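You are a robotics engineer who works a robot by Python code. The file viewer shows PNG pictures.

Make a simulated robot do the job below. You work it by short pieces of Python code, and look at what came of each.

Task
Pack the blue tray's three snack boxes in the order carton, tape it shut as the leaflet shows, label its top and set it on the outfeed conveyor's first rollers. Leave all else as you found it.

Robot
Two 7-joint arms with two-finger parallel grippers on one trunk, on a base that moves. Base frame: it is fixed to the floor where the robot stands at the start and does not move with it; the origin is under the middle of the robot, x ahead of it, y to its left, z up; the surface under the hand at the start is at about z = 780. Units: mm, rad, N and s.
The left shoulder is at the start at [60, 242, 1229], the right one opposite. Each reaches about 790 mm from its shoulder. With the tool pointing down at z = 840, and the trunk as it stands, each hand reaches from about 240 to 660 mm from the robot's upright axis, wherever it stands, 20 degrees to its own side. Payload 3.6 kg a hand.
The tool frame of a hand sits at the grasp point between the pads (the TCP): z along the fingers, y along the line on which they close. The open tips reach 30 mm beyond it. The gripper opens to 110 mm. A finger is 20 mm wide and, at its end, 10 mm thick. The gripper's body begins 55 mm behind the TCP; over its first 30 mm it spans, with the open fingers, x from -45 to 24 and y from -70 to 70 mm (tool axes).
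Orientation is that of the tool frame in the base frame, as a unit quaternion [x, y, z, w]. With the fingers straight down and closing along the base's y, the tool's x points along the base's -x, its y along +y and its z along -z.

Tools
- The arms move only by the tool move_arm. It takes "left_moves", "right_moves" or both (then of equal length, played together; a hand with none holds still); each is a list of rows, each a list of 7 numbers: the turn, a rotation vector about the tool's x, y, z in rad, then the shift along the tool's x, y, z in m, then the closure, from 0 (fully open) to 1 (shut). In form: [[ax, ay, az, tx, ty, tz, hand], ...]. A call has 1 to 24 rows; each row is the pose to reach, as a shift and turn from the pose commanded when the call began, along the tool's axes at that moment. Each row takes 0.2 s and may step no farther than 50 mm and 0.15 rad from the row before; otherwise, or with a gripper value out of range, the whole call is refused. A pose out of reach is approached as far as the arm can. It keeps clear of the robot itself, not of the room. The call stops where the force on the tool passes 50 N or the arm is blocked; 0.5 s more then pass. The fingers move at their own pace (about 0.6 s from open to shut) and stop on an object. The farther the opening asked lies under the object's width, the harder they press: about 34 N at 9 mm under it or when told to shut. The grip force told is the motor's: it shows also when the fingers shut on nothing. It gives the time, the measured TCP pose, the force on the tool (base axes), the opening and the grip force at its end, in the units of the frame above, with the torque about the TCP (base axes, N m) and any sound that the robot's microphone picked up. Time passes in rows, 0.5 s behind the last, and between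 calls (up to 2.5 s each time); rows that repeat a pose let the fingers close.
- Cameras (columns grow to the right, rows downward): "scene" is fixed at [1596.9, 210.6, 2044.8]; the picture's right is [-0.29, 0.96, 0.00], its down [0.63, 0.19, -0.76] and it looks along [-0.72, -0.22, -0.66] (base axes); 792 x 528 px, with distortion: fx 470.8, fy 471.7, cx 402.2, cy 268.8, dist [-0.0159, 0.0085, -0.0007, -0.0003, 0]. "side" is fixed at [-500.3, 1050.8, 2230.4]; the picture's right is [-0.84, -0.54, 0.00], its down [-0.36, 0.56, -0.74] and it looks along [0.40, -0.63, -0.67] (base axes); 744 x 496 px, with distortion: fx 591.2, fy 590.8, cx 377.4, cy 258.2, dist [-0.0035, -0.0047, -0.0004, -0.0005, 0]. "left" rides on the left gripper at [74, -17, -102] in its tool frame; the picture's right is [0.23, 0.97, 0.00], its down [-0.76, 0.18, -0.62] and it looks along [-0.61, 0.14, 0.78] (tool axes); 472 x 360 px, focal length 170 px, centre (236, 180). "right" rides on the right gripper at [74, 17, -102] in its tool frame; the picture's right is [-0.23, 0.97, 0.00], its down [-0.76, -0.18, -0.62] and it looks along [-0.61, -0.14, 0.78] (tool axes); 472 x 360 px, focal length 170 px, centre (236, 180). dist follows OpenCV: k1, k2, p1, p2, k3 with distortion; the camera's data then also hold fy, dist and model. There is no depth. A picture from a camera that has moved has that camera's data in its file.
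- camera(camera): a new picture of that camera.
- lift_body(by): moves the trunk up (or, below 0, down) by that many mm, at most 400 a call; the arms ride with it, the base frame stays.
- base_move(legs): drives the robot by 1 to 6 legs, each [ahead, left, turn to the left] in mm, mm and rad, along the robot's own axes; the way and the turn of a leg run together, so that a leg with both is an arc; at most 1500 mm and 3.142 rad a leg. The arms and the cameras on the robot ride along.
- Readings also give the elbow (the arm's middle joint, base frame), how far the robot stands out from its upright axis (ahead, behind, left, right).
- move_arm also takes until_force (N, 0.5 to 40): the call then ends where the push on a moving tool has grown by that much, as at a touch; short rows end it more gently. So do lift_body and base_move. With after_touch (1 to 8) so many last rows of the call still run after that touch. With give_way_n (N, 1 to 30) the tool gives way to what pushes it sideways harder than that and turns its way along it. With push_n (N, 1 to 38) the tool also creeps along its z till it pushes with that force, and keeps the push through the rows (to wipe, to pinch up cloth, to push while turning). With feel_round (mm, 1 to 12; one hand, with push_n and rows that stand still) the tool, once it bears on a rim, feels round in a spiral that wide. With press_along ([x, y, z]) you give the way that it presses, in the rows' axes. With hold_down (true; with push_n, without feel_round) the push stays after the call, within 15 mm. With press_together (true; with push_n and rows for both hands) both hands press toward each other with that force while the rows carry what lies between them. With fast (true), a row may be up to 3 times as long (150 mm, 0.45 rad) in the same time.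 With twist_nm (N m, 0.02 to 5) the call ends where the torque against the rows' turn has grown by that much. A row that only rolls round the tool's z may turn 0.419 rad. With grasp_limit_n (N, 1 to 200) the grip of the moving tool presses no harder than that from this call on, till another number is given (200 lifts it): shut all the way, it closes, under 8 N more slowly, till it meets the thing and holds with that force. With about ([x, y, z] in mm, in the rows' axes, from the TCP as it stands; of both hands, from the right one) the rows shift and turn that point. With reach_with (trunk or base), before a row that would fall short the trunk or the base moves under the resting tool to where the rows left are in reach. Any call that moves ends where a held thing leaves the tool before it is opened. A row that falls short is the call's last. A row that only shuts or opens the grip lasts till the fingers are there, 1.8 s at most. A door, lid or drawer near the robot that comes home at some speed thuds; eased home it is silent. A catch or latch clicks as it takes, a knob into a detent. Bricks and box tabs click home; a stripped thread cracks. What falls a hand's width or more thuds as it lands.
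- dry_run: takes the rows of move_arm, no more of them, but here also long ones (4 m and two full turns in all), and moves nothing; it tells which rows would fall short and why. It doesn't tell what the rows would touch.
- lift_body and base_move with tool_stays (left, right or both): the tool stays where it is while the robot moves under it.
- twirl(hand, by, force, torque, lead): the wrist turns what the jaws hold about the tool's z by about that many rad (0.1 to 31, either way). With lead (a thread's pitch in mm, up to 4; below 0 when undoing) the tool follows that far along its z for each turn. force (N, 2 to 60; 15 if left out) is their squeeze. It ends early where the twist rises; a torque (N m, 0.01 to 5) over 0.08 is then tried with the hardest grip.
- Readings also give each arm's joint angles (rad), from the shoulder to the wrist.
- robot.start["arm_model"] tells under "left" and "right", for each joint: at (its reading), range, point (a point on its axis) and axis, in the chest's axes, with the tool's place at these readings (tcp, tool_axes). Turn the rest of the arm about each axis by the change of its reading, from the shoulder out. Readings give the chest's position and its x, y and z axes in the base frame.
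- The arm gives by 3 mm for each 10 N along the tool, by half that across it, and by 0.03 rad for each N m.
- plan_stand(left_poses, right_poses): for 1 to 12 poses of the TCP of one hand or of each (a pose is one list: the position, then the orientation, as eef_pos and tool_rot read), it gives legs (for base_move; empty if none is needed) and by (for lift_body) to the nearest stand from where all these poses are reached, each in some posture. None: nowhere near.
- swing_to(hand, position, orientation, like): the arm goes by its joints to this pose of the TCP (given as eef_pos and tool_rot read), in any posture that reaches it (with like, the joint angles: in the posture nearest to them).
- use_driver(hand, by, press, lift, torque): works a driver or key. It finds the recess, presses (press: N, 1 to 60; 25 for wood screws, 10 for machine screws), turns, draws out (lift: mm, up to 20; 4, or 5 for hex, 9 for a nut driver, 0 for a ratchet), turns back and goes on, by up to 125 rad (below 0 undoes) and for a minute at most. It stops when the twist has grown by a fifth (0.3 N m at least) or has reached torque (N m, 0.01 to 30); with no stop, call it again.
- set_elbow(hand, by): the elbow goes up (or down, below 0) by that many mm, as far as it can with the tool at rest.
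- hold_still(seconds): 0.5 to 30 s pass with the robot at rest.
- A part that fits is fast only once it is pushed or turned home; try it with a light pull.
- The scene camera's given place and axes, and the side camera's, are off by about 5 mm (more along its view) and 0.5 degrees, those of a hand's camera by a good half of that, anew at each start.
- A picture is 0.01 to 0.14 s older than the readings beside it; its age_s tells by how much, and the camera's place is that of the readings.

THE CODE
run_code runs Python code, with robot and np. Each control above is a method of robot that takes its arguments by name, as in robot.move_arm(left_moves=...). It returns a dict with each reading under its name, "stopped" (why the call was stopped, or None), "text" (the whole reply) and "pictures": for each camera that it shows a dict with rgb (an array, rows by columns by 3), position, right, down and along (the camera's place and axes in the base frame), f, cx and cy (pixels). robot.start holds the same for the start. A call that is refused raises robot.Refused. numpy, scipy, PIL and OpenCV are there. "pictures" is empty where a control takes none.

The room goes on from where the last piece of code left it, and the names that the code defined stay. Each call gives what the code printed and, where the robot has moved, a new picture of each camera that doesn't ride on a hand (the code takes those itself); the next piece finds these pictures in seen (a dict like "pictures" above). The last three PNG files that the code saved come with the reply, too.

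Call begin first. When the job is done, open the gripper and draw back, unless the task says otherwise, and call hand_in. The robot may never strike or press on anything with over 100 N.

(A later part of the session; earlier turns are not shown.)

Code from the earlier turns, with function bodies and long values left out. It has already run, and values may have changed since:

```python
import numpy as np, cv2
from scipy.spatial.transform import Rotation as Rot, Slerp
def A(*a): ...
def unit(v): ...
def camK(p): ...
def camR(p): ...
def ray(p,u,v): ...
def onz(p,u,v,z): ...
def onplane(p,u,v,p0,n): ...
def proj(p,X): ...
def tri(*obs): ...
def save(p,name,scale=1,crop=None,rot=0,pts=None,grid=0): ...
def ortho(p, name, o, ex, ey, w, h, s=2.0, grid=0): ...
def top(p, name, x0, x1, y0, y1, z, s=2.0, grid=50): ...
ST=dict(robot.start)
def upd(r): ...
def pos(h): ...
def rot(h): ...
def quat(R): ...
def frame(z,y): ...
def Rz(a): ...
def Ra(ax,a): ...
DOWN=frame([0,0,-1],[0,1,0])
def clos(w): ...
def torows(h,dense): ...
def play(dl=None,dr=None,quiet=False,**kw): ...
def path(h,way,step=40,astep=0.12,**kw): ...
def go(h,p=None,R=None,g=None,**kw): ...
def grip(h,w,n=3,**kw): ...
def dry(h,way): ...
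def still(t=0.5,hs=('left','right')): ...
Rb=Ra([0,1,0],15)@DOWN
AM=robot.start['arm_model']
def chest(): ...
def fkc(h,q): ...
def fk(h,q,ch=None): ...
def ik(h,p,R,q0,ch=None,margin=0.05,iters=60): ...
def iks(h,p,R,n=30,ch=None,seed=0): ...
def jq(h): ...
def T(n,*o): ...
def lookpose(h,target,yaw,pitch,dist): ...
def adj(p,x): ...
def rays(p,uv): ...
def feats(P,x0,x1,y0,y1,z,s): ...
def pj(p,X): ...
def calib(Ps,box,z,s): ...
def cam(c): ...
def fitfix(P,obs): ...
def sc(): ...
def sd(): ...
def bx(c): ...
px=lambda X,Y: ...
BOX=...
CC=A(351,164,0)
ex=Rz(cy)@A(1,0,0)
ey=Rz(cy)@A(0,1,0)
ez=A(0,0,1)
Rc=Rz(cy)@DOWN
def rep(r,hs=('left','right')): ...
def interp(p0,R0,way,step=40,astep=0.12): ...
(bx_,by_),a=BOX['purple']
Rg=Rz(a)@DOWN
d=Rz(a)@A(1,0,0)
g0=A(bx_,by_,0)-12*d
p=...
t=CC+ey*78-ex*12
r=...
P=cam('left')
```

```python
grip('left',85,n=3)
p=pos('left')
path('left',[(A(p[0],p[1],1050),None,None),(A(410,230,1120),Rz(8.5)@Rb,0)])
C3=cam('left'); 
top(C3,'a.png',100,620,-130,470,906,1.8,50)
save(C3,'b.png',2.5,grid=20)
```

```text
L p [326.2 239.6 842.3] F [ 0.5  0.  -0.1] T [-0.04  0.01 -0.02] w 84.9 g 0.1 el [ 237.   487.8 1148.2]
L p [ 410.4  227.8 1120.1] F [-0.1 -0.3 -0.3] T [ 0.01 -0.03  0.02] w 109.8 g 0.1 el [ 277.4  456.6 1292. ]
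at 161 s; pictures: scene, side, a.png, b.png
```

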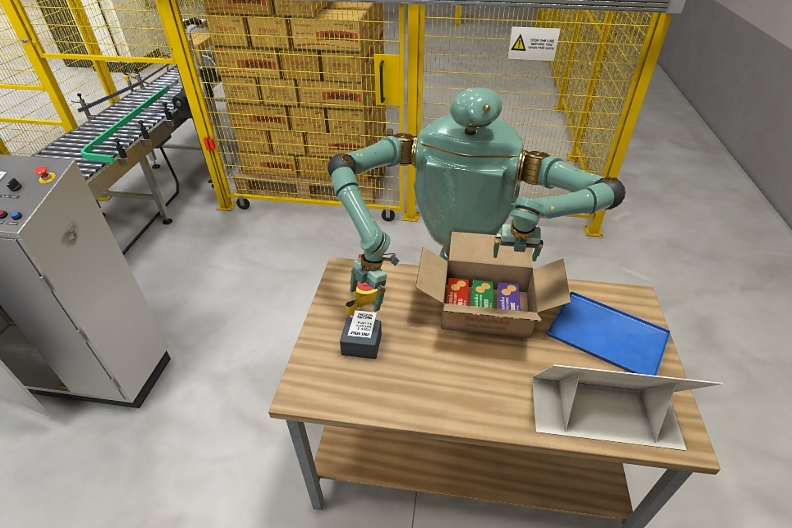

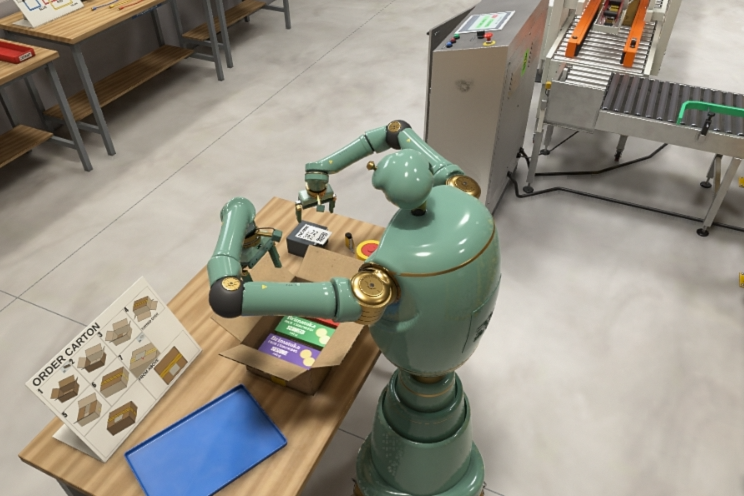

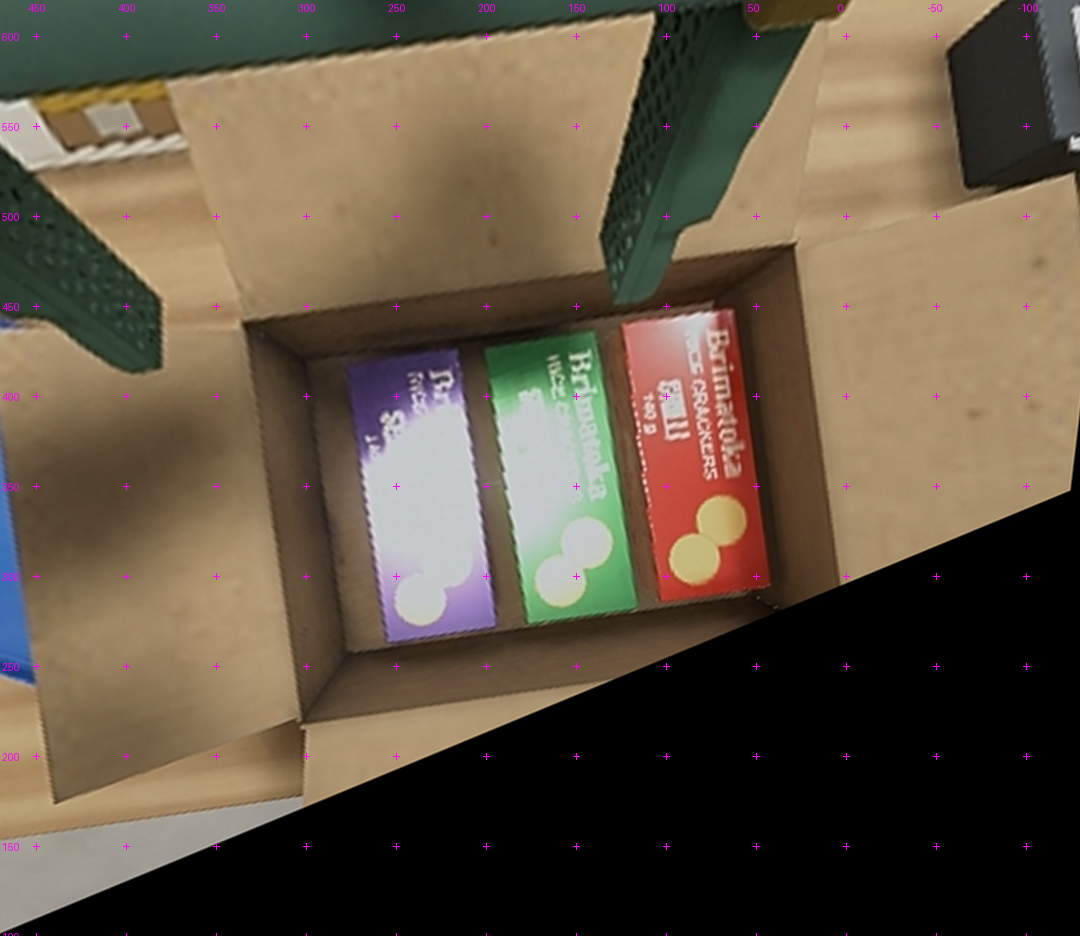

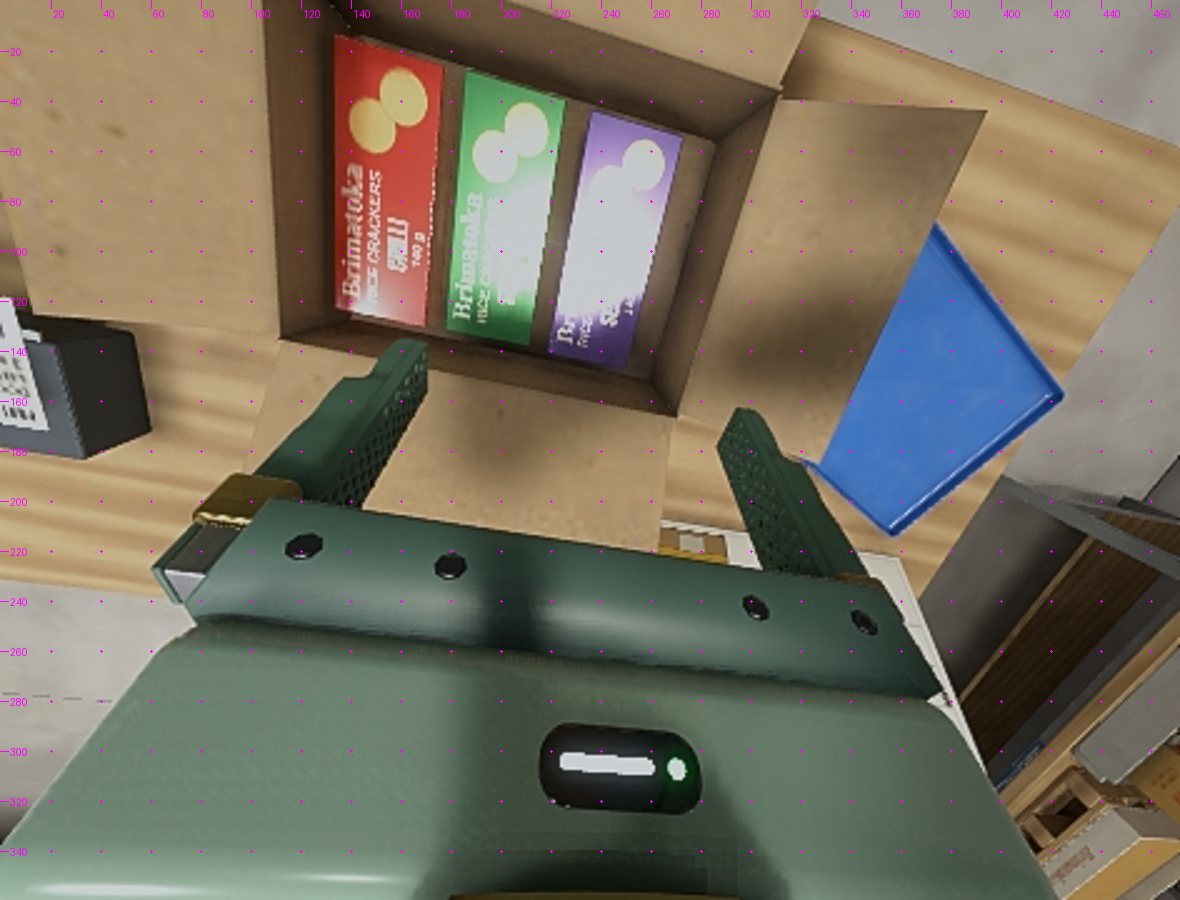

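```python
HL,HW,ZR=156,112.5,906
def flap_pose(hinge,out,ang,r,tilt,camout=True):
    # fingertip on an arc round the hinge; ang 0 = flat outward, 180 = shut; tilt = tool's lean from vertical (pointing inward)
    tip=hinge+out*r*np.cos(np.radians(ang))+ez*r*np.sin(np.radians(ang))
    z=-out*np.sin(np.radians(tilt))-ez*np.cos(np.radians(tilt))
    y=np.cross(-ez,out) if camout else np.cross(ez,out)
    R=frame(z,y); return tip-30*z,R
hg=CC+ey*HL+ez*ZR
p0,R0_=flap_pose(hg,ey,12,125,50); print(p0,R0_)
way=[(p0+A(0,40,140),R0_,1),(p0+ey*30,R0_,1),(p0,R0_,1)]
arc=[(*flap_pose(hg,ey,a,r,t),1) for a,r,t in [(18,90,50),(40,80,50),(60,78,50),(80,76,50),(100,75,45),(120,75,40),(140,75,30),(160,75,20),(178,75,15)]]
dry('left',way+arc)
path('left',way)
```

```text
[306.472 461.941 951.273] [[-0.095  0.989  0.113]
 [ 0.636  0.148 -0.758]
 [-0.766 -0.    -0.643]]
dry: left hand would fall short: row 1, 2 (row 1: joint 5 at its end (1 is at the shoulder); short by 30.0 mm and 0.175 rad; another posture of the arm reaches the last pose; with reach_with the robot looks for a place from which the rows are in reach)
L p [ 316.5  470.2 1094.5] F [-0.7  0.4 -0.4] T [-0.03 -0.01 -0.02] w 41.8 g 0.1 el [   2.9  550.5 1195.8]
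  > left hand out of reach, approached as far as the arm can: row 15 (row 15: joint 5 at its end (1 is at the shoulder); short by 15.0 mm and 0.087 rad)
at 166 s; pictures: scene, side
```

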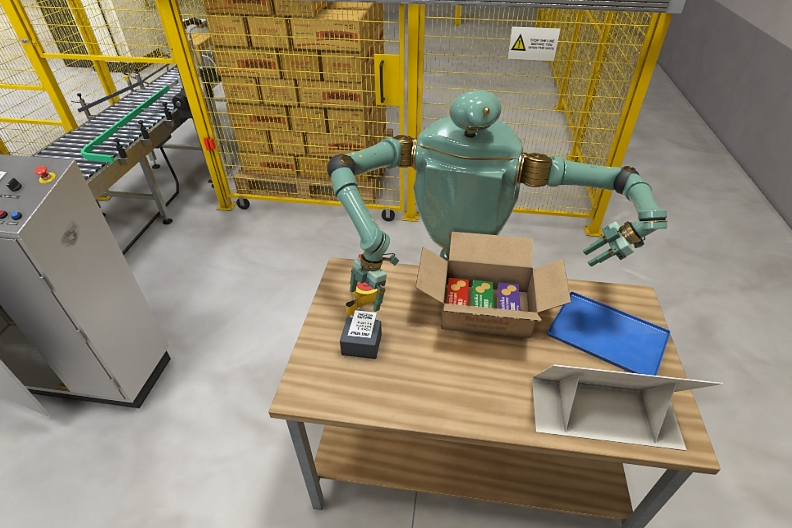

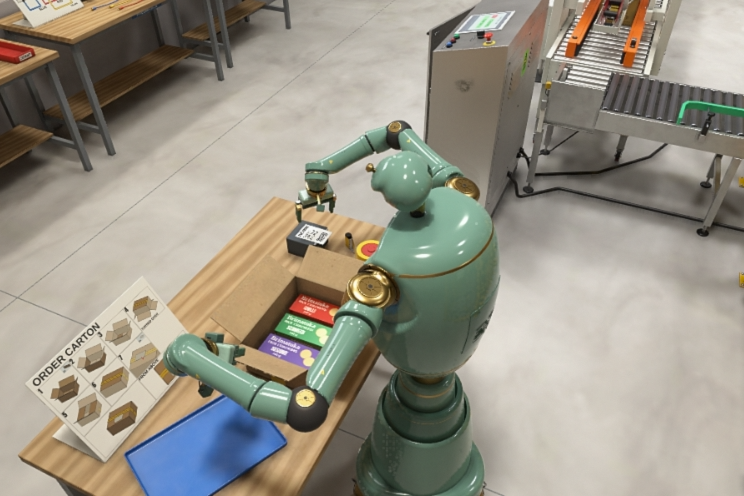

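```python
print(jq('left'),jq('right'),ST['chest position'])
def show(sol,n=6):
    for m,q,el in sol[:n]: print('  m%.2f'%m,q.round(2),el.round(0))
def good(h,sol):
    s=1 if h=='left' else -1
    return [t for t in sol if -0.5<t[1][0]<2.6 and t[1][1]<1.7 and t[1][2]<0.3]
for nm,h,p,R in [('L flap start','left',p0,R0_),('L down','left',A(400,200,950),DOWN),('L flap camup','left',*flap_pose(hg,ey,12,125,50,False)),('R down','right',A(400,-200,950),DOWN)]:
    print(nm); show(good(h,iks(h,p,R,60)),8)
```

```text
[ 1.969  1.862 -1.724  1.785  2.878 -1.892 -0.649] [ 1.953  0.492 -2.173  1.475 -1.918  1.299 -2.004] [43.4, -0.6, 1220.2]
L flap start
L down
  m0.41 [ 1.39  0.87 -1.49  2.1   1.93 -1.87  1.82] [ 276.  461. 1155.]
  m0.41 [ 1.93  0.78 -2.13  2.1   1.9  -1.36  1.67] [ 298.  443. 1260.]
  m0.41 [ 1.75  0.84 -1.91  2.1   1.9  -1.54  1.72] [ 291.  455. 1222.]
  m0.41 [ 1.35  0.87 -1.44  2.1  -2.44  1.91 -2.54] [ 274.  461. 1147.]
  m0.41 [ 1.12  0.83 -1.16  2.1   1.98 -2.15  1.92] [ 263.  452. 1103.]
  m0.29 [ 2.04  0.72 -2.28  2.1  -1.91  1.22 -2.19] [ 303.  430. 1286.]
  m0.18 [ 2.12  0.66 -2.38  2.1   1.92 -1.11  1.59] [ 306.  417. 1307.]
  m0.18 [ 1.1   0.82 -1.13  2.1  -2.68  2.18 -2.74] [ 262.  451. 1099.]
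L flap camup
R down
  m0.41 [ 1.4   0.87 -1.49  2.1   1.93 -1.87  1.83] [ 278. -462. 1155.]
  m0.41 [ 1.93  0.78 -2.13  2.1   1.9  -1.36  1.67] [ 299. -444. 1260.]
  m0.41 [ 1.75  0.84 -1.91  2.1   1.9  -1.54  1.73] [ 292. -456. 1222.]
  m0.41 [ 1.35  0.87 -1.44  2.1  -2.44  1.91 -2.53] [ 276. -461. 1147.]
  m0.41 [ 1.15  0.83 -1.2   2.1   1.97 -2.12  1.91] [ 266. -455. 1109.]
  m0.30 [ 1.21  0.85 -1.27  2.1  -2.56  2.05 -2.63] [ 269. -457. 1121.]
  m0.29 [ 2.04  0.72 -2.28  2.1  -1.9   1.22 -2.18] [ 304. -430. 1286.]
  m0.18 [ 2.12  0.66 -2.38  2.1   1.92 -1.11  1.59] [ 307. -418. 1307.]
at 166 s; pictures: none, as the robot has not moved
```

```python
src=r'''
def rod(a,t):
    a=np.asarray(a,float); t=np.asarray(t,float)[...,None,None]
    Kk=np.array([[0,-a[2],a[1]],[a[2],0,-a[0]],[-a[1],a[0],0]])
    return np.eye(3)+np.sin(t)*Kk+(1-np.cos(t))*(Kk@Kk)
def angab(a,u,v):
    u=u-(u@a)[...,None]*a; v=v-(v@a)[...,None]*a
    return np.arctan2(np.cross(u,v)@a,(u*v).sum(-1))
def solveang(a,b,c,val):
    # a.Rot(b,t)c = val
    k=(a@b)*(b@c); P=a@c-k; Q=a@np.cross(b,c); m=np.hypot(P,Q); x=(val-k)/m
    d=np.where(np.abs(x)<=1,np.arccos(np.clip(x,-1,1)),np.nan); t0=np.arctan2(Q,P); return t0+d,t0-d
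def eul(a,b,c,R):
    out=[]
    for be in solveang(a,b,c,(R@c)@a):
        B=rod(b,be); al=angab(a,B@c,R@c); ga=angab(c,np.einsum('...ji,j->...i',R,a),np.einsum('...ji,j->...i',B,a))
        out.append(np.stack([al,be,ga],-1))
    return out
SW=np.radians(np.arange(-100,101,5.))
def aik(h,p,R,ch=None):
    # all swivels x 2 wrist branches -> q (2,n,7), margin (2,n), elbow (n,3), wrist
    c,C=ch or chest(); m=AM[h]; ax=[unit(a) for a in m['axis']]; pt=np.array(m['point'],float); at=A(m['at']); rg=np.array(m['range'])
    S,E,W0=pt[1],pt[3],pt[5]; T0=np.array(m['tool_axes'],float).T
    Rr=C.T@R@T0.T; W=C.T@(A(p)-c)-Rr@(A(m['tcp'])-W0)
    D=np.linalg.norm(W-S); e1=E-S; e2=W0-E
    d4=[(t+at[3]+np.pi)%(2*np.pi)-np.pi for t in solveang(e1,ax[3],e2,(D*D-e1@e1-e2@e2)/2)]
    n=len(SW); bad=(np.full((2,n,7),np.nan),np.full((2,n),-9.),np.zeros((n,3)),c+C@W)
    if np.isnan(d4[0]): return bad
    q4=max(d4); R4=rod(ax[3],q4-at[3]); w=e1+R4@e2
    def fr(u,v):
        u=u/np.linalg.norm(u); v=v-(v@u)*u; v/=np.linalg.norm(v); return np.column_stack([u,v,np.cross(u,v)])
    s=1 if h=='left' else -1; u=unit(W-S)
    up=np.array([0,0,1.]); side=np.cross(up,u)*s
    ref=side+A(-0.15,0.3*s,0)
    Rs=rod(u,SW*s)@(fr(u,ref)@fr(w,e1).T)
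    wrap=lambda q,lo:(q-lo)%(2*np.pi)+lo
    sh=[wrap(e+at[:3],(rg[:3].mean(1)-np.pi)) for e in eul(ax[0],ax[1],ax[2],Rs)]
    mg=lambda q,r:np.nan_to_num(np.minimum(q-r[:,0],r[:,1]-q).min(-1),nan=-9)
    qs=np.where((mg(sh[0],rg[:3])>=mg(sh[1],rg[:3]))[:,None],sh[0],sh[1])
    Rw=np.transpose(Rs@R4,(0,2,1))@Rr
    ws=[wrap(e+at[4:],-np.pi) for e in eul(ax[4],ax[5],ax[6],Rw)]
    if np.nanmean(np.nan_to_num(ws[0][:,1]))>np.nanmean(np.nan_to_num(ws[1][:,1])): ws=ws[::-1]
    q=np.array([np.c_[qs,np.full(n,q4),w_] for w_ in ws])
    return q,mg(q,rg),c+(S+Rs@e1)@C.T,c+C@W
def pathscore(h,poses,ch=None,minel=0):
    # best worst-case joint margin along the poses, per wrist branch
    best=None; qp=None
    for p,R in poses:
        q,m,el,W=aik(h,p,R,ch); m=np.where(el[None,:,2]>minel,m,-9)
        if best is None: best=m
        else:
            d=np.nan_to_num(np.abs(q[:,:,None,:]-qp[:,None,:,:]).max(-1),nan=9)
            best=np.minimum(m,np.where(d<0.6,best[:,None,:],-9).max(-1))
        qp=q
    return best.max(1)
def bestq(h,p,R,ch=None,br=None):
    q,m,el,W=aik(h,p,R,ch)
    for b in (0,1):
        i=np.argmax(m[b]); ok=np.where(m[b]>0.05)[0]
        print('  br',b,'m%.2f'%m[b,i],q[b,i].round(2),'el',el[i].round(0),'elz',(el[ok,2].min().round(),el[ok,2].max().round()) if len(ok) else None)
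    i=np.argmax(m[br or 0]); return q[br or 0,i]
'''
open('/workdir/h4.py','w').write(src); exec(src)
for h in('left','right'):
    q,m,el,W=aik(h,pos(h),rot(h)); i=np.nanargmin(np.linalg.norm(el-A(ST[h+'_elbow']),axis=1)); print(jq(h),q[:,i],el[i],np.degrees(SW[i]))
    print(fk(h,q[0,i])[0],pos(h))
bestq('left',p0,R0_)
import time; t=time.time(); aik('left',p0,R0_); print(time.time()-t)
```

```text
[ 1.969  1.862 -1.724  1.785  2.878 -1.892 -0.649] [[ 2.07   1.868 -1.798  1.783  2.874 -1.93  -0.612]
 [ 2.07   1.868 -1.798  1.783 -1.518  1.93   1.279]] [   5.553  547.575 1188.253] -14.999999999999998
[ 316.499  470.287 1094.372] [ 316.5  470.2 1094.5]
[ 1.953  0.492 -2.173  1.475 -1.918  1.299 -2.004] [[ 1.951  0.492 -2.17   1.468  1.953 -1.297  1.856]
 [ 1.951  0.492 -2.17   1.468 -1.914  1.297 -2.01 ]] [ 343.609 -368.583 1276.269] 29.999999999999996
[ 583.836 -214.302  980.091] [ 583.8 -214.3  980.1]
  br 0 m0.42 [-0.55  2.15 -0.59  1.65 -2.41 -1.31 -2.36] el [ 179.  511. 1326.] elz (np.float64(1002.0), np.float64(1330.0))
  br 1 m0.84 [ 1.09  1.73 -1.55  1.65 -0.93  1.39  0.74] el [  47.  554. 1230.] elz (np.float64(1002.0), np.float64(1330.0))
0.0025398731231689453
at 166 s; pictures: none, as the robot has not moved
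```

```python
def gunR(d,phi):
    f=np.radians(phi); u=-np.cos(f)*ez-np.sin(f)*d; v=-np.cos(f)*d+np.sin(f)*ez; return np.column_stack([u,v,np.cross(u,v)])
def gripT(t,sy):
    t=np.radians(t); return A(-200,27,6),frame([np.sin(t),0,-np.cos(t)],[0,sy,0])
def tapepath(c,d,G,phi0=-30):
    pts=[(-168,850,phi0),(-168,918,phi0),(-100,918,phi0+10),(-30,918,0),(30,918,18),(100,918,37),(168,918,55),(168,836,55),(168,836,40),(168,836,25)]
    out=[]
    for s,z,ph in pts:
        Rg=gunR(d,ph); o=c+d*s+ez*z; out.append((o+Rg@G[0],Rg@G[1]))
    return out
ch0=chest(); res=[]
t0=time.time()
for t in (0,40):
  for sy in (1,-1):
    G=gripT(t,sy)
    for psi in (90,110,130,150,180,200):
      d=Rz(psi)@A(1,0,0)
      for cx in (400,475,550):
        for cy_ in (-350,-250,-150,-50,50):
          P=tapepath(A(cx,cy_,0),d,G)
          if not all(230<np.linalg.norm(p-190*R[:,2]-A(60,-242,1229))<590 for p,R in P): continue
          clr=min(min(np.hypot(*(p-k*R[:,2]-A(20,0,0))[:2]) for k in(0,100,190)) for p,R in P)
          s=pathscore('right',P,ch0,1000)
          res.append((round(s.max(),2),int(s.argmax()),t,sy,psi,cx,cy_,round(clr)))
print(time.time()-t0,len(res))
for r_ in sorted([r_ for r_ in res if r_[0]>0.1],key=lambda r_:(r_[2],r_[3],r_[4])): print(r_)
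```

```text
1.680079698562622 64
at 166 s; pictures: none, as the robot has not moved
```

```python
def table(h,P,ch=None,minel=1000):
    s=''
    for p,R in P:
        q,m,el,W=aik(h,p,R,ch); m=np.where(el[None,:,2]>minel,m,-9).max(1)
        s+=' [%4.1f %4.1f]'%tuple(np.maximum(m,-.9))
    return s
print(sorted(res,reverse=True)[:8])
for t in (0,40):
  for sy in (1,-1):
    for psi,c in [(90,(520,-100)),(130,(480,-200)),(160,(470,-150)),(180,(470,-100)),(180,(470,-250))]:
        P=tapepath(A(*c,0),Rz(psi)@A(1,0,0),gripT(t,sy)); print(t,sy,psi,c,table('right',[P[i] for i in(0,1,3,5,6,7,9)],ch0))
```

```text
[(np.float64(0.05), 0, 0, 1, 110, 550, -50, 285), (np.float64(0.04), 0, 0, 1, 90, 550, -150, 338), (np.float64(0.04), 0, 0, -1, 90, 550, -150, 338), (np.float64(0.02), 0, 0, 1, 110, 475, -50, 214), (np.float64(0.02), 0, 0, -1, 110, 475, -50, 214), (np.float64(0.01), 1, 0, -1, 110, 550, -50, 285), (np.float64(-0.01), 0, 40, -1, 110, 550, -150, 297), (np.float64(-0.04), 0, 0, 1, 130, 475, 50, 186)]
0 1 90 (520, -100)  [ 0.5  0.5] [ 0.3  0.3] [ 0.2  0.2] [ 0.3  0.3] [-0.1 -0.1] [-0.2 -0.2] [ 0.2  0.2]
0 1 130 (480, -200)  [ 0.6  0.6] [ 0.6  0.9] [ 0.4  0.4] [-0.2 -0.2] [-0.0 -0.0] [ 0.2  0.2] [ 0.0  0.0]
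0 1 160 (470, -150)  [-0.9 -0.9] [-0.9 -0.9] [ 0.5  0.7] [-0.2 -0.2] [-0.3 -0.3] [ 0.0  0.0] [-0.1 -0.1]
0 1 180 (470, -100)  [-0.9 -0.9] [-0.9 -0.9] [ 0.4  1.0] [ 0.0  0.0] [-0.2 -0.2] [ 0.1  0.1] [ 0.1  0.1]
0 1 180 (470, -250)  [-0.9 -0.9] [-0.9 -0.9] [ 0.5  1.1] [ 0.3  0.3] [ 0.1  0.1] [ 0.3  0.3] [ 0.3  0.3]
0 -1 90 (520, -100)  [ 0.5  0.5] [ 0.3  0.3] [ 0.2  0.2] [ 0.3  0.3] [-0.1 -0.1] [-0.2 -0.2] [ 0.2  0.2]
0 -1 130 (480, -200)  [ 0.6  0.6] [ 0.9  0.9] [ 0.4  0.4] [-0.2 -0.2] [-0.0 -0.0] [ 0.2 -0.0] [ 0.0  0.0]
0 -1 160 (470, -150)  [-0.9 -0.9] [-0.9 -0.9] [ 0.6  0.7] [-0.2 -0.2] [-0.3 -0.3] [ 0.0  0.0] [-0.1 -0.1]
0 -1 180 (470, -100)  [-0.9 -0.9] [-0.9 -0.9] [ 0.4  1.0] [ 0.0  0.0] [-0.2 -0.2] [ 0.1  0.1] [ 0.1  0.1]
0 -1 180 (470, -250)  [-0.9 -0.9] [-0.9 -0.9] [ 0.5  1.2] [ 0.3  0.3] [ 0.1  0.1] [ 0.3  0.3] [ 0.3  0.3]
40 1 90 (520, -100)  [ 0.6  0.6] [ 0.5  0.5] [ 0.3  0.3] [ 0.1  0.1] [-0.9 -0.9] [-0.9 -0.9] [ 0.1  0.1]
40 1 130 (480, -200)  [-0.9 -0.9] [-0.9 -0.9] [ 0.4  0.4] [-0.1 -0.1] [-0.1 -0.1] [-0.2 -0.2] [-0.1 -0.1]
40 1 160 (470, -150)  [-0.9 -0.9] [-0.9 -0.9] [ 0.4  0.7] [-0.5 -0.5] [-0.7 -0.7] [-0.1 -0.1] [-0.4 -0.4]
40 1 180 (470, -100)  [-0.9 -0.9] [-0.9 -0.9] [ 0.4  0.9] [-0.4 -0.4] [-0.5 -0.5] [-0.2 -0.2] [-0.3 -0.3]
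40 1 180 (470, -250)  [-0.9 -0.9] [-0.9 -0.9] [ 0.3  1.1] [-0.1 -0.1] [-0.2 -0.2] [-0.0 -0.0] [-0.1 -0.1]
40 -1 90 (520, -100)  [ 0.6  0.6] [ 0.5  0.5] [ 0.3  0.3] [ 0.1  0.1] [-0.9 -0.9] [-0.9 -0.9] [ 0.1  0.1]
40 -1 130 (480, -200)  [-0.9 -0.9] [-0.9 -0.9] [ 0.4  0.4] [-0.1 -0.1] [-0.1 -0.1] [-0.2 -0.2] [-0.1 -0.1]
40 -1 160 (470, -150)  [-0.9 -0.9] [-0.9 -0.9] [ 0.7  0.7] [-0.5 -0.5] [-0.7 -0.7] [-0.1 -0.1] [-0.4 -0.4]
40 -1 180 (470, -100)  [-0.9 -0.9] [-0.9 -0.9] [ 0.6  0.9] [-0.4 -0.4] [-0.5 -0.5] [-0.2 -0.2] [-0.3 -0.3]
40 -1 180 (470, -250)  [-0.9 -0.9] [-0.9 -0.9] [ 0.3  1.1] [-0.1 -0.1] [-0.2 -0.2] [-0.0 -0.0] [-0.1 -0.1]
at 166 s; pictures: none, as the robot has not moved
```

```python
res=[]
for dz in (0,100,200):
 ch=(ch0[0]+A(0,0,dz),ch0[1])
 for t in (0,40):
  for sy in (1,-1):
    G=gripT(t,sy)
    for psi in (90,120,150,165,180,200):
      d=Rz(psi)@A(1,0,0)
      for cx in (350,400,450,500,550):
        for cy_ in (-350,-275,-200,-125,-50,50):
          P=tapepath(A(cx,cy_,0),d,G,-15)
          if not all(230<np.linalg.norm(p-190*R[:,2]-A(60,-242,1220+dz))<600 for p,R in P): continue
          clr=min(min(np.hypot(*(p-k*R[:,2]-A(20,0,0))[:2]) for k in(0,100,190)) for p,R in P)
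          s=pathscore('right',P,ch,1000)
          res.append((float(round(s.max(),2)),int(s.argmax()),dz,t,sy,psi,cx,cy_,round(clr)))
print(len(res))
for r_ in sorted([r_ for r_ in res if r_[0]>0.15],key=lambda r_:(r_[3],r_[4],r_[5])): print(r_)
```

```text
354
(0.26, 0, 0, 0, -1, 90, 550, -275, 334)
(0.24, 0, 0, 0, -1, 90, 550, -200, 334)
(0.18, 0, 100, 0, -1, 90, 500, -200, 284)
(0.4, 0, 100, 0, -1, 90, 550, -275, 334)
(0.27, 1, 200, 0, -1, 90, 350, -350, 138)
(0.28, 1, 200, 0, -1, 90, 350, -275, 134)
(0.26, 0, 0, 0, -1, 120, 550, -125, 208)
(0.2, 0, 100, 0, -1, 120, 550, -50, 238)
(0.3, 1, 200, 0, -1, 120, 350, -275, 97)
(0.27, 1, 200, 0, -1, 120, 350, -200, 24)
(0.3, 1, 200, 0, -1, 120, 350, -125, 27)
(0.35, 1, 200, 0, -1, 120, 400, -275, 112)
(0.33, 1, 200, 0, -1, 120, 400, -200, 57)
(0.33, 1, 200, 0, -1, 150, 350, -125, 59)
(0.26, 0, 0, 0, 1, 90, 550, -275, 334)
(0.24, 0, 0, 0, 1, 90, 550, -200, 334)
(0.18, 0, 100, 0, 1, 90, 500, -200, 284)
(0.4, 0, 100, 0, 1, 90, 550, -275, 334)
(0.28, 0, 200, 0, 1, 90, 350, -275, 134)
(0.36, 0, 200, 0, 1, 90, 400, -350, 187)
(0.35, 0, 200, 0, 1, 90, 400, -275, 184)
(0.45, 0, 200, 0, 1, 90, 450, -350, 236)
(0.32, 0, 200, 0, 1, 90, 450, -275, 234)
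(0.52, 0, 200, 0, 1, 90, 500, -350, 286)
(0.25, 0, 200, 0, 1, 90, 500, -275, 284)
(0.42, 0, 200, 0, 1, 90, 550, -350, 336)
(0.17, 0, 0, 0, 1, 120, 500, -50, 195)
(0.16, 0, 100, 0, 1, 120, 400, -50, 108)
(0.23, 0, 100, 0, 1, 120, 450, -50, 152)
(0.22, 0, 100, 0, 1, 120, 500, -50, 195)
(0.2, 0, 100, 0, 1, 120, 550, -50, 238)
(0.27, 0, 200, 0, 1, 120, 350, -200, 24)
(0.3, 0, 200, 0, 1, 120, 350, -125, 27)
(0.16, 0, 200, 0, 1, 120, 400, -200, 57)
(0.37, 0, 200, 0, 1, 120, 400, -125, 73)
(0.29, 0, 200, 0, 1, 120, 450, -125, 114)
(0.2, 0, 200, 0, 1, 120, 500, -125, 160)
(0.22, 0, 200, 0, 1, 150, 350, -125, 59)
(0.34, 0, 0, 40, -1, 90, 550, -350, 378)
(0.21, 0, 100, 40, -1, 90, 500, -350, 328)
(0.34, 0, 100, 40, -1, 90, 550, -350, 378)
(0.22, 0, 200, 40, -1, 90, 450, -350, 278)
(0.26, 0, 200, 40, -1, 90, 500, -350, 328)
(0.17, 0, 200, 40, -1, 150, 350, 50, 58)
(0.19, 0, 200, 40, -1, 150, 400, 50, 85)
at 166 s; pictures: none, as the robot has not moved
```

```python
def swing(h,p,R,q=None,br=None):
    if q is None and br is not None: q=bestq(h,p,R,br=br)
    kw={} if q is None else {'like':[float(x) for x in q]}
    r=upd(robot.swing_to(hand=h,position=[float(x) for x in p],orientation=quat(R),**kw)); rep(r,h); print('  q',jq(h)); return r
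hg=CC+ey*HL+ex*20+ez*ZR
p0,R0_=flap_pose(hg,ey,12,125,45)
arc=[(*flap_pose(hg,ey,a,r,t),1) for a,r,t in [(18,90,45),(40,80,45),(60,78,45),(80,76,45),(100,75,45),(120,75,40),(140,75,30),(160,75,20),(178,75,15)]]
print(table('left',[(p0+ey*30,R0_)]+[a[:2] for a in arc]))
swing('left',p0+A(0,30,170),R0_,br=1)
way=[(p0+ey*30,R0_,1),(p0,R0_,1)]
r=dry('left',way+arc)
```

```text
[ 0.4  0.9] [ 0.4  0.7] [ 0.4  0.6] [ 0.4  0.6] [ 0.4  0.5] [ 0.4  0.4] [ 0.4  0.4] [ 0.3  0.3] [ 0.2  0.2] [ 0.3  0.3]
  br 0 m0.31 [ 2.66  0.48  2.17  1.61 -1.86 -1.92 -2.18] el [ 226.  406. 1428.] elz (np.float64(1376.0), np.float64(1434.0))
  br 1 m0.80 [ 1.7   1.77 -1.46  1.61 -1.47  2.05  0.96] el [  29.  552. 1221.] elz (np.float64(1113.0), np.float64(1434.0))
L p [ 325.1  492.8 1123.3] F [ 0.3 -0.2  0.1] T [ 0.06  0.01 -0.01] w 0.0 g 27.1 el [  24.6  552.8 1230. ]
  q [ 1.555  1.78  -1.339  1.62  -1.422  2.014  0.967]
dry: every row is in reach
at 174 s; pictures: scene, side
```

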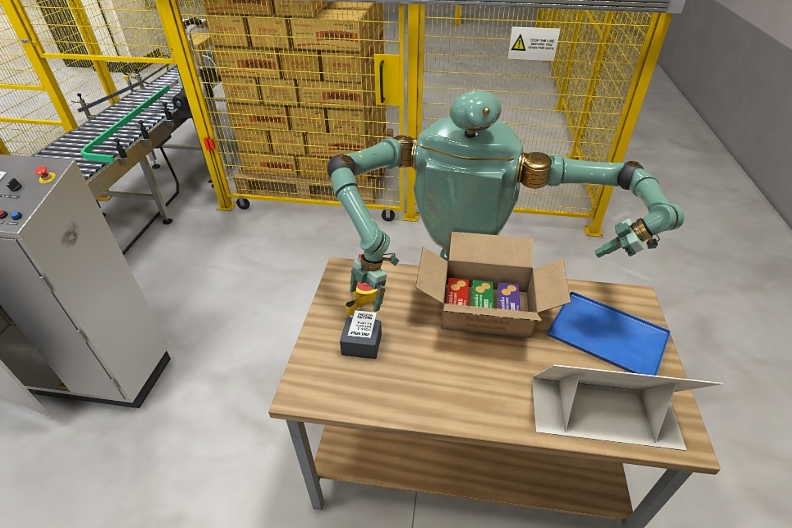

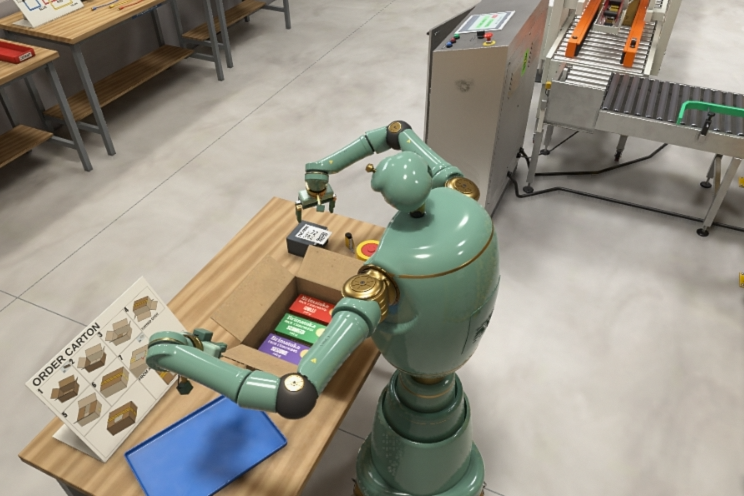

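```python
path('left',way)
for k in (arc[:2],arc[2:4],arc[4:6]):
    path('left',k+[k[-1]]*3,step=15)
    last=cam('scene')
save(last,'a.png',4,(400,200,700,370))
```

```text
L p [327.5 462.7 953. ] F [-1.2  0.1  0.4] T [ 0.01 -0.02 -0.01] w 0.0 g 26.6 el [  49.8  555.8 1217.1]
L p [335.3 402.5 978.1] F [-1.   0.3 -1. ] T [ 0.07  0.01 -0.01] w 0.0 g 26.8 el [  45.   553.1 1219.1]
L p [ 341.7  356.8 1002.9] F [-0.1  1.8 -0.6] T [ 0.05 -0.04 -0.03] w 0.0 g 26.8 el [  53.2  553.2 1219. ]
L p [350.8 303.6 994.2] F [0.1 1.2 1.5] T [ 0.    0.01 -0.03] w 0.0 g 26.5 el [  82.7  555.  1208.3]
at 183 s; pictures: scene, side, a.png
```

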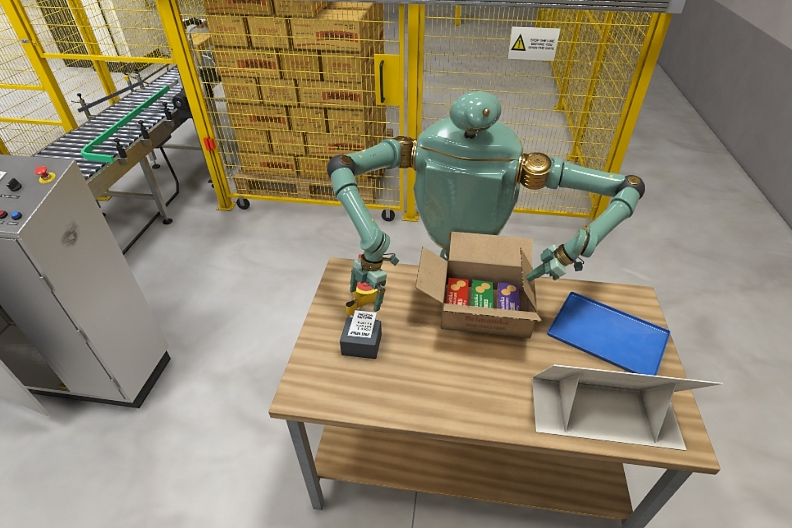

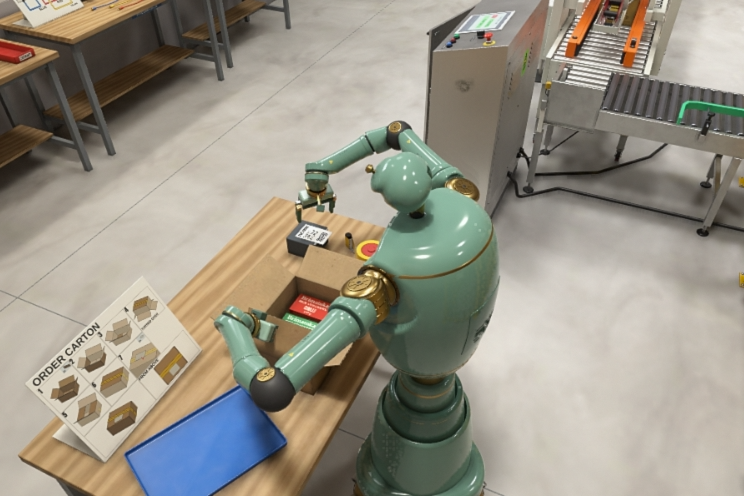

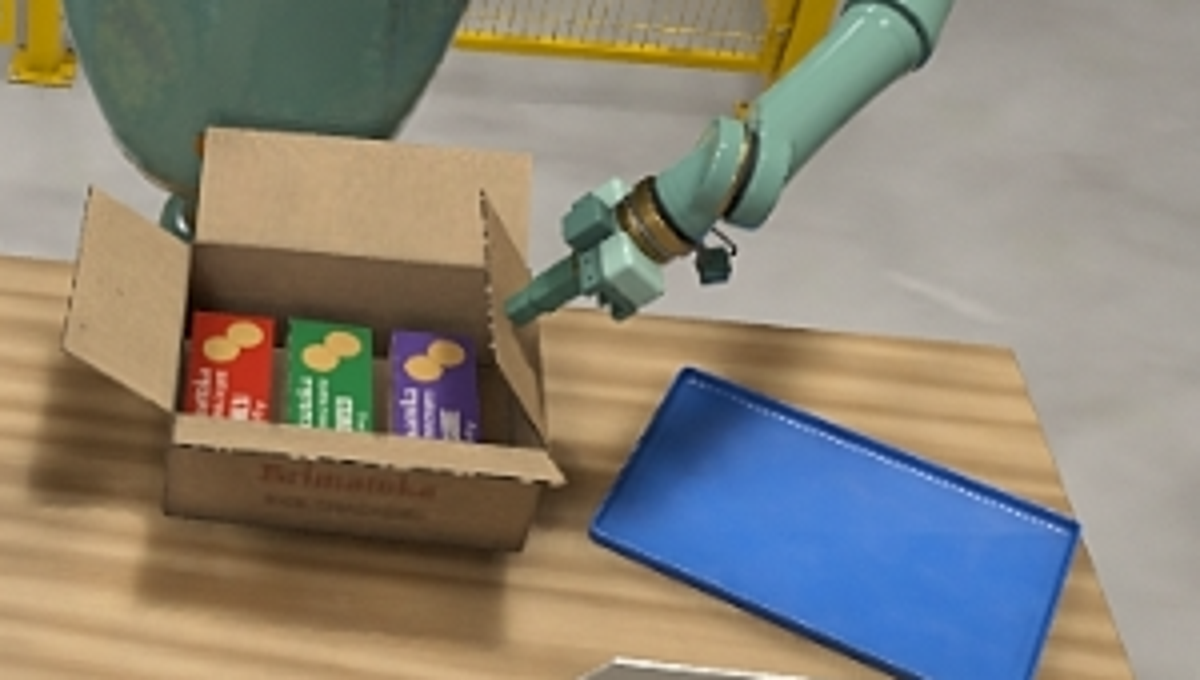

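```python
path('left',arc[6:]+[arc[-1]]*3,step=15)
k=[(*flap_pose(hg,ey,a,r,t),1) for a,r,t in [(190,75,10),(205,75,5)]]
r=path('left',k,step=6,until_force=4)
still(1,'left')
save(cam('scene'),'a.png',4,(400,200,700,370))
path('left',[(*flap_pose(hg,ey,a,r,t),1) for a,r,t in [(170,78,10),(150,85,20),(125,95,30),(110,130,30),(100,170,30)]],step=15)
save(cam('scene'),'b.png',4,(400,200,700,370))
still(3,'left')
save(cam('scene'),'c.png',4,(400,200,700,370))
```

```text
L p [358.4 253.8 938.4] F [0.1 1.2 1.9] T [ 0.08  0.03 -0.04] w 0.0 g 26.2 el [ 184.5  527.1 1181. ]
L p [359.1 253.2 916.3] F [ 0.8 -2.3  2.5] T [-0.06 -0.02 -0.03] w 0.0 g 26.6 el [ 207.9  516.  1171.8]
  > stopped in row 7 (left hand): the force on the tool changed by as much as was asked; the commanded pose now lies on the row's line, as far along as the tool got
L p [359.  252.9 916. ] F [ 2.1 -0.6  2.6] T [-0.01 -0.04 -0.01] w 0.0 g 26.2 el [ 207.5  513.6 1174. ]
L p [ 348.5  309.  1099.4] F [ 0.2  0.4 -0.5] T [-0.02  0.01  0.03] w 0.0 g 26.5 el [  90.8  554.1 1219.2]
L p [ 348.7  309.2 1099.5] F [0.4 0.3 0.7] T [ 0.01 -0.02  0.  ] w 0.0 g 27.0 el [  90.8  554.1 1219.2]
at 197 s; pictures: scene, side, a.png, b.png, c.png
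```

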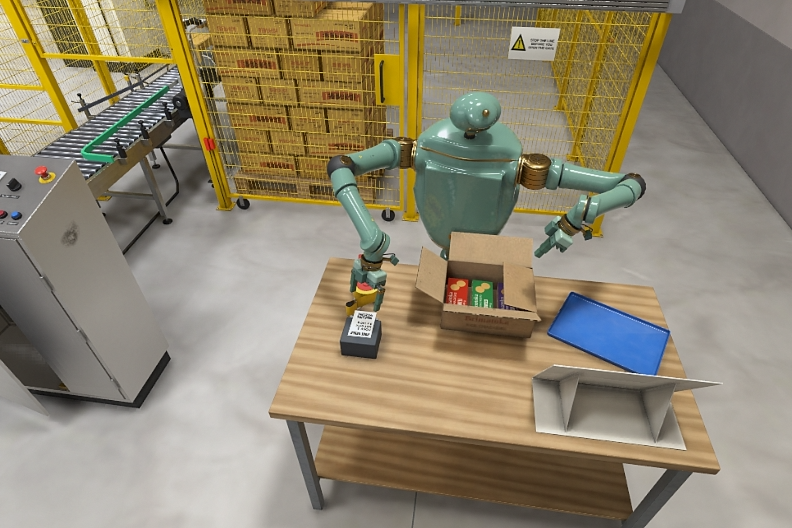

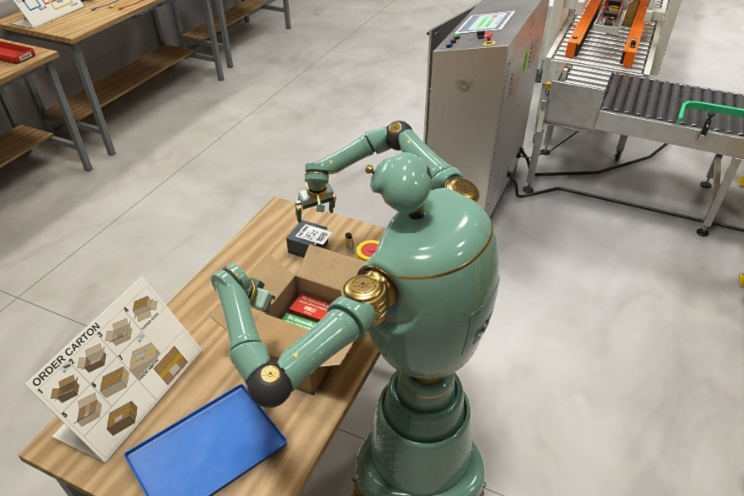

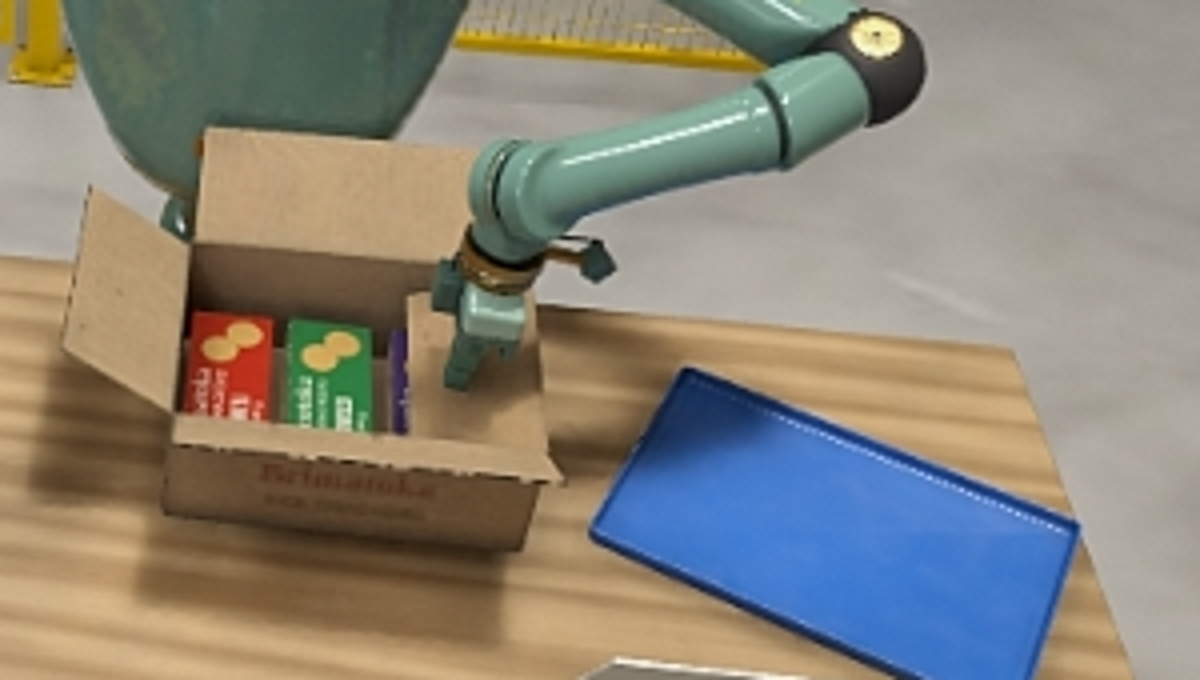

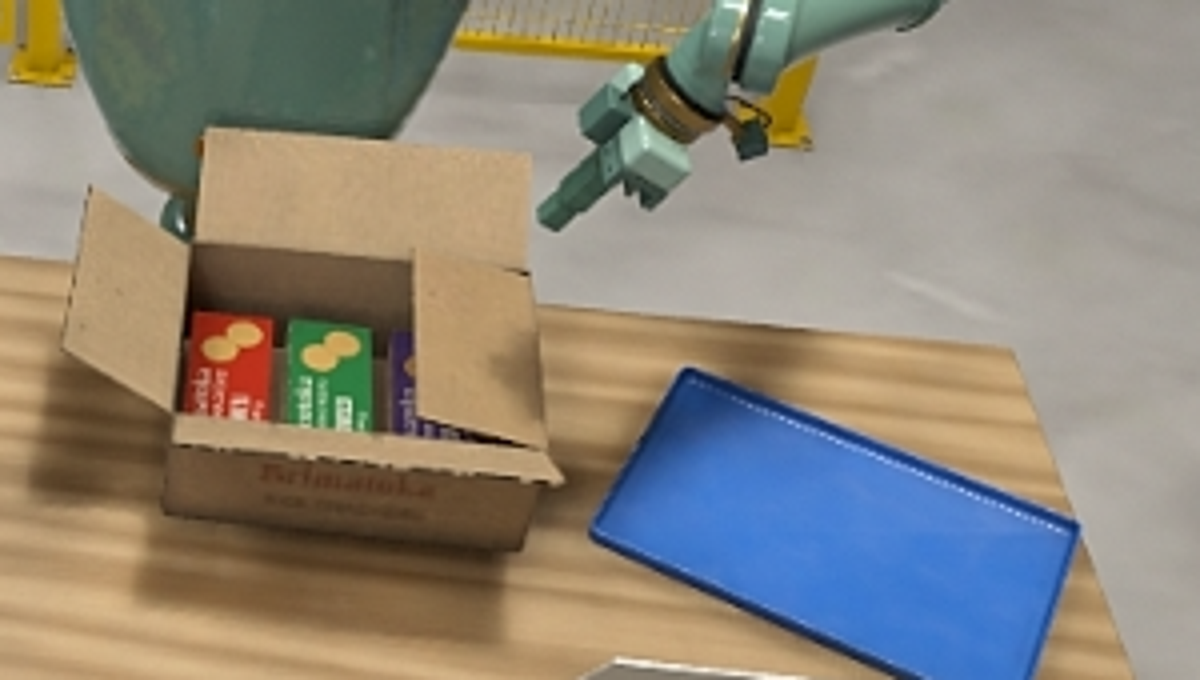

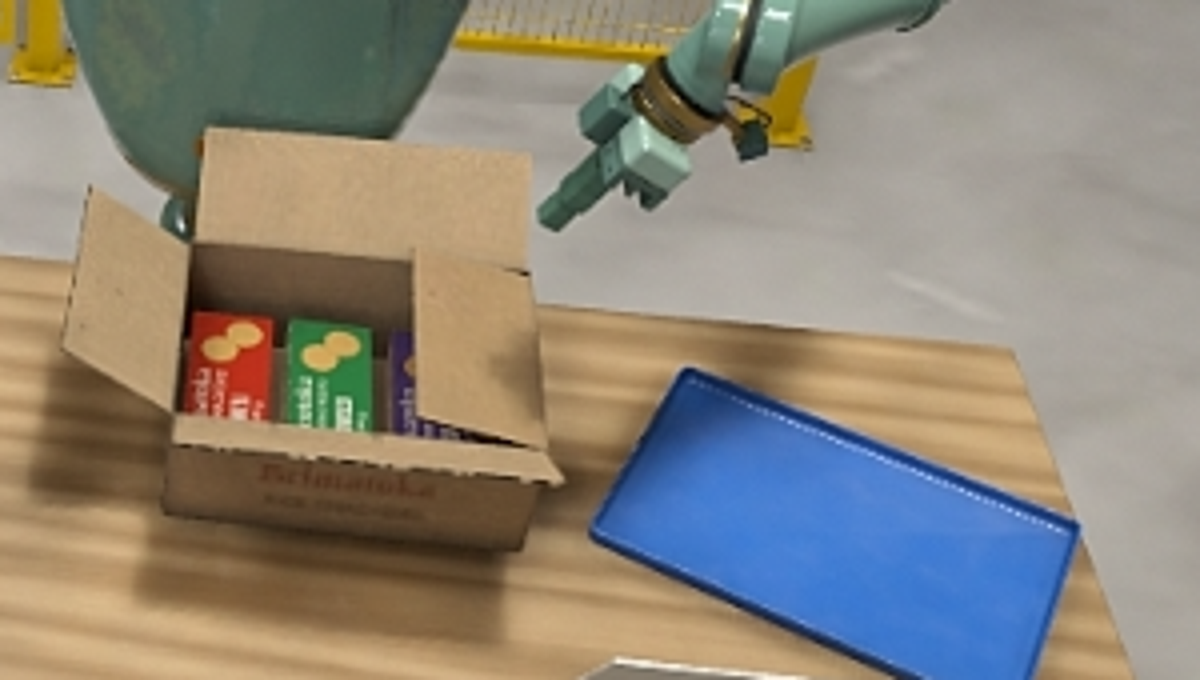

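```python
go('left',A(330,480,1100),Rz(-40)@DOWN)
hg=CC-ey*HL+ex*20+ez*ZR
for co in (True,False):
    p0,R0_=flap_pose(hg,-ey,20,125,40,co)
    arc=[(*flap_pose(hg,-ey,a,r,t,co),1) for a,r,t in [(25,90,40),(40,80,40),(60,78,40),(80,76,40),(100,75,40),(120,75,40),(140,75,30),(160,75,20),(178,75,15),(194,75,10)]]
    print(co,table('right',[(p0,R0_)]+[a[:2] for a in arc]))
way=[(A(450,-220,1060),Rz(-90)@DOWN,1),(p0-ey*30+ez*80,R0_,1),(p0-ey*20,R0_,1),(p0,R0_,1)]
r=dry('right',way+arc)
```

```text
L p [ 330.3  480.7 1098.1] F [ 0.   0.2 -0.4] T [0.   0.01 0.  ] w 0.0 g 26.6 el [  55.1  555.7 1223.7]
True  [ 0.5  0.5] [ 0.5  0.5] [ 0.5  0.5] [ 0.5  0.5] [ 0.5  0.5] [ 0.5  0.5] [ 0.5  0.5] [ 0.6  0.6] [ 0.6  0.5] [ 0.5  0.5] [ 0.5  0.5]
False  [ 0.5  0.5] [ 0.5  0.5] [ 0.5  0.5] [ 0.4  0.5] [ 0.4  0.5] [ 0.4  0.5] [ 0.4  0.5] [ 0.3  0.6] [ 0.3  0.6] [ 0.3  0.5] [ 0.3  0.5]
dry: every row is in reach
at 201 s; pictures: scene, side
```

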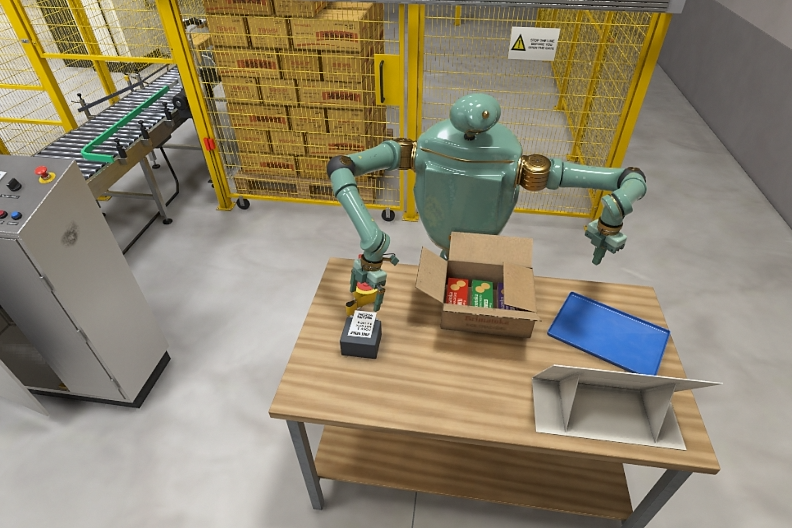

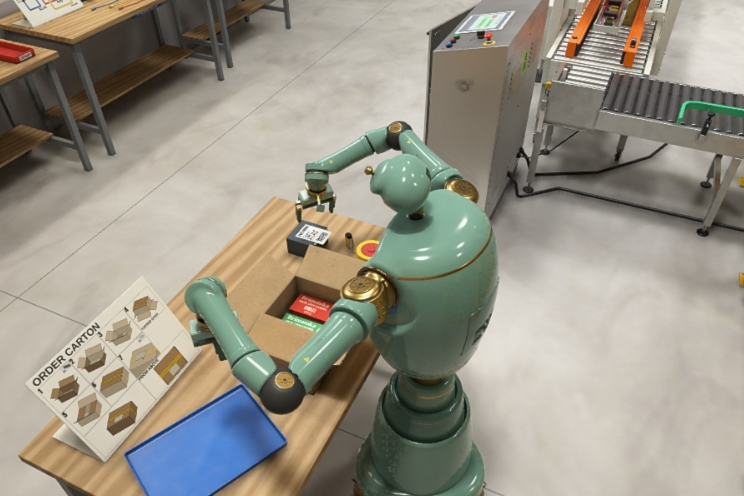

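```python
path('right',way)
path('right',arc[:8],step=15)
path('right',arc[8:],step=6,until_force=5)
still(1,'right')
path('right',[(*flap_pose(hg,-ey,a,r,t,False),1) for a,r,t in [(170,78,10),(150,90,15),(125,120,20),(110,200,10)]],step=20)
save(cam('scene'),'a.png',4,(400,200,700,370),grid=20)
save(cam('right'),'b.png',2.5)
```

```text
R p [ 412.  -122.2  971.8] F [ 0.1  0.4 -0.9] T [0.01 0.   0.01] w 0.0 g 26.4 el [ 275.1 -474.7 1196.4]
R p [386.6  71.9 959.5] F [-0.1 -1.   2.7] T [0.04 0.01 0.01] w 0.0 g 26.6 el [ 375.9 -262.5 1243.8]
R p [383.2  81.4 917.9] F [ 0.7 -1.4  5.3] T [-0.05 -0.02  0.03] w 0.0 g 25.8 el [ 374.7 -207.  1236.4]
R p [383.1  81.3 917.5] F [ 1.3 -1.3  4. ] T [-0.07 -0.05  0.02] w 0.0 g 26.9 el [ 375.4 -206.5 1236.2]
R p [ 386.    73.6 1122. ] F [ 1.4 -0.6  0.7] T [ 0.01 -0.01  0.  ] w 0.0 g 26.5 el [ 342.5 -243.7 1352.5]
at 218 s; pictures: scene, side, a.png, b.png
```

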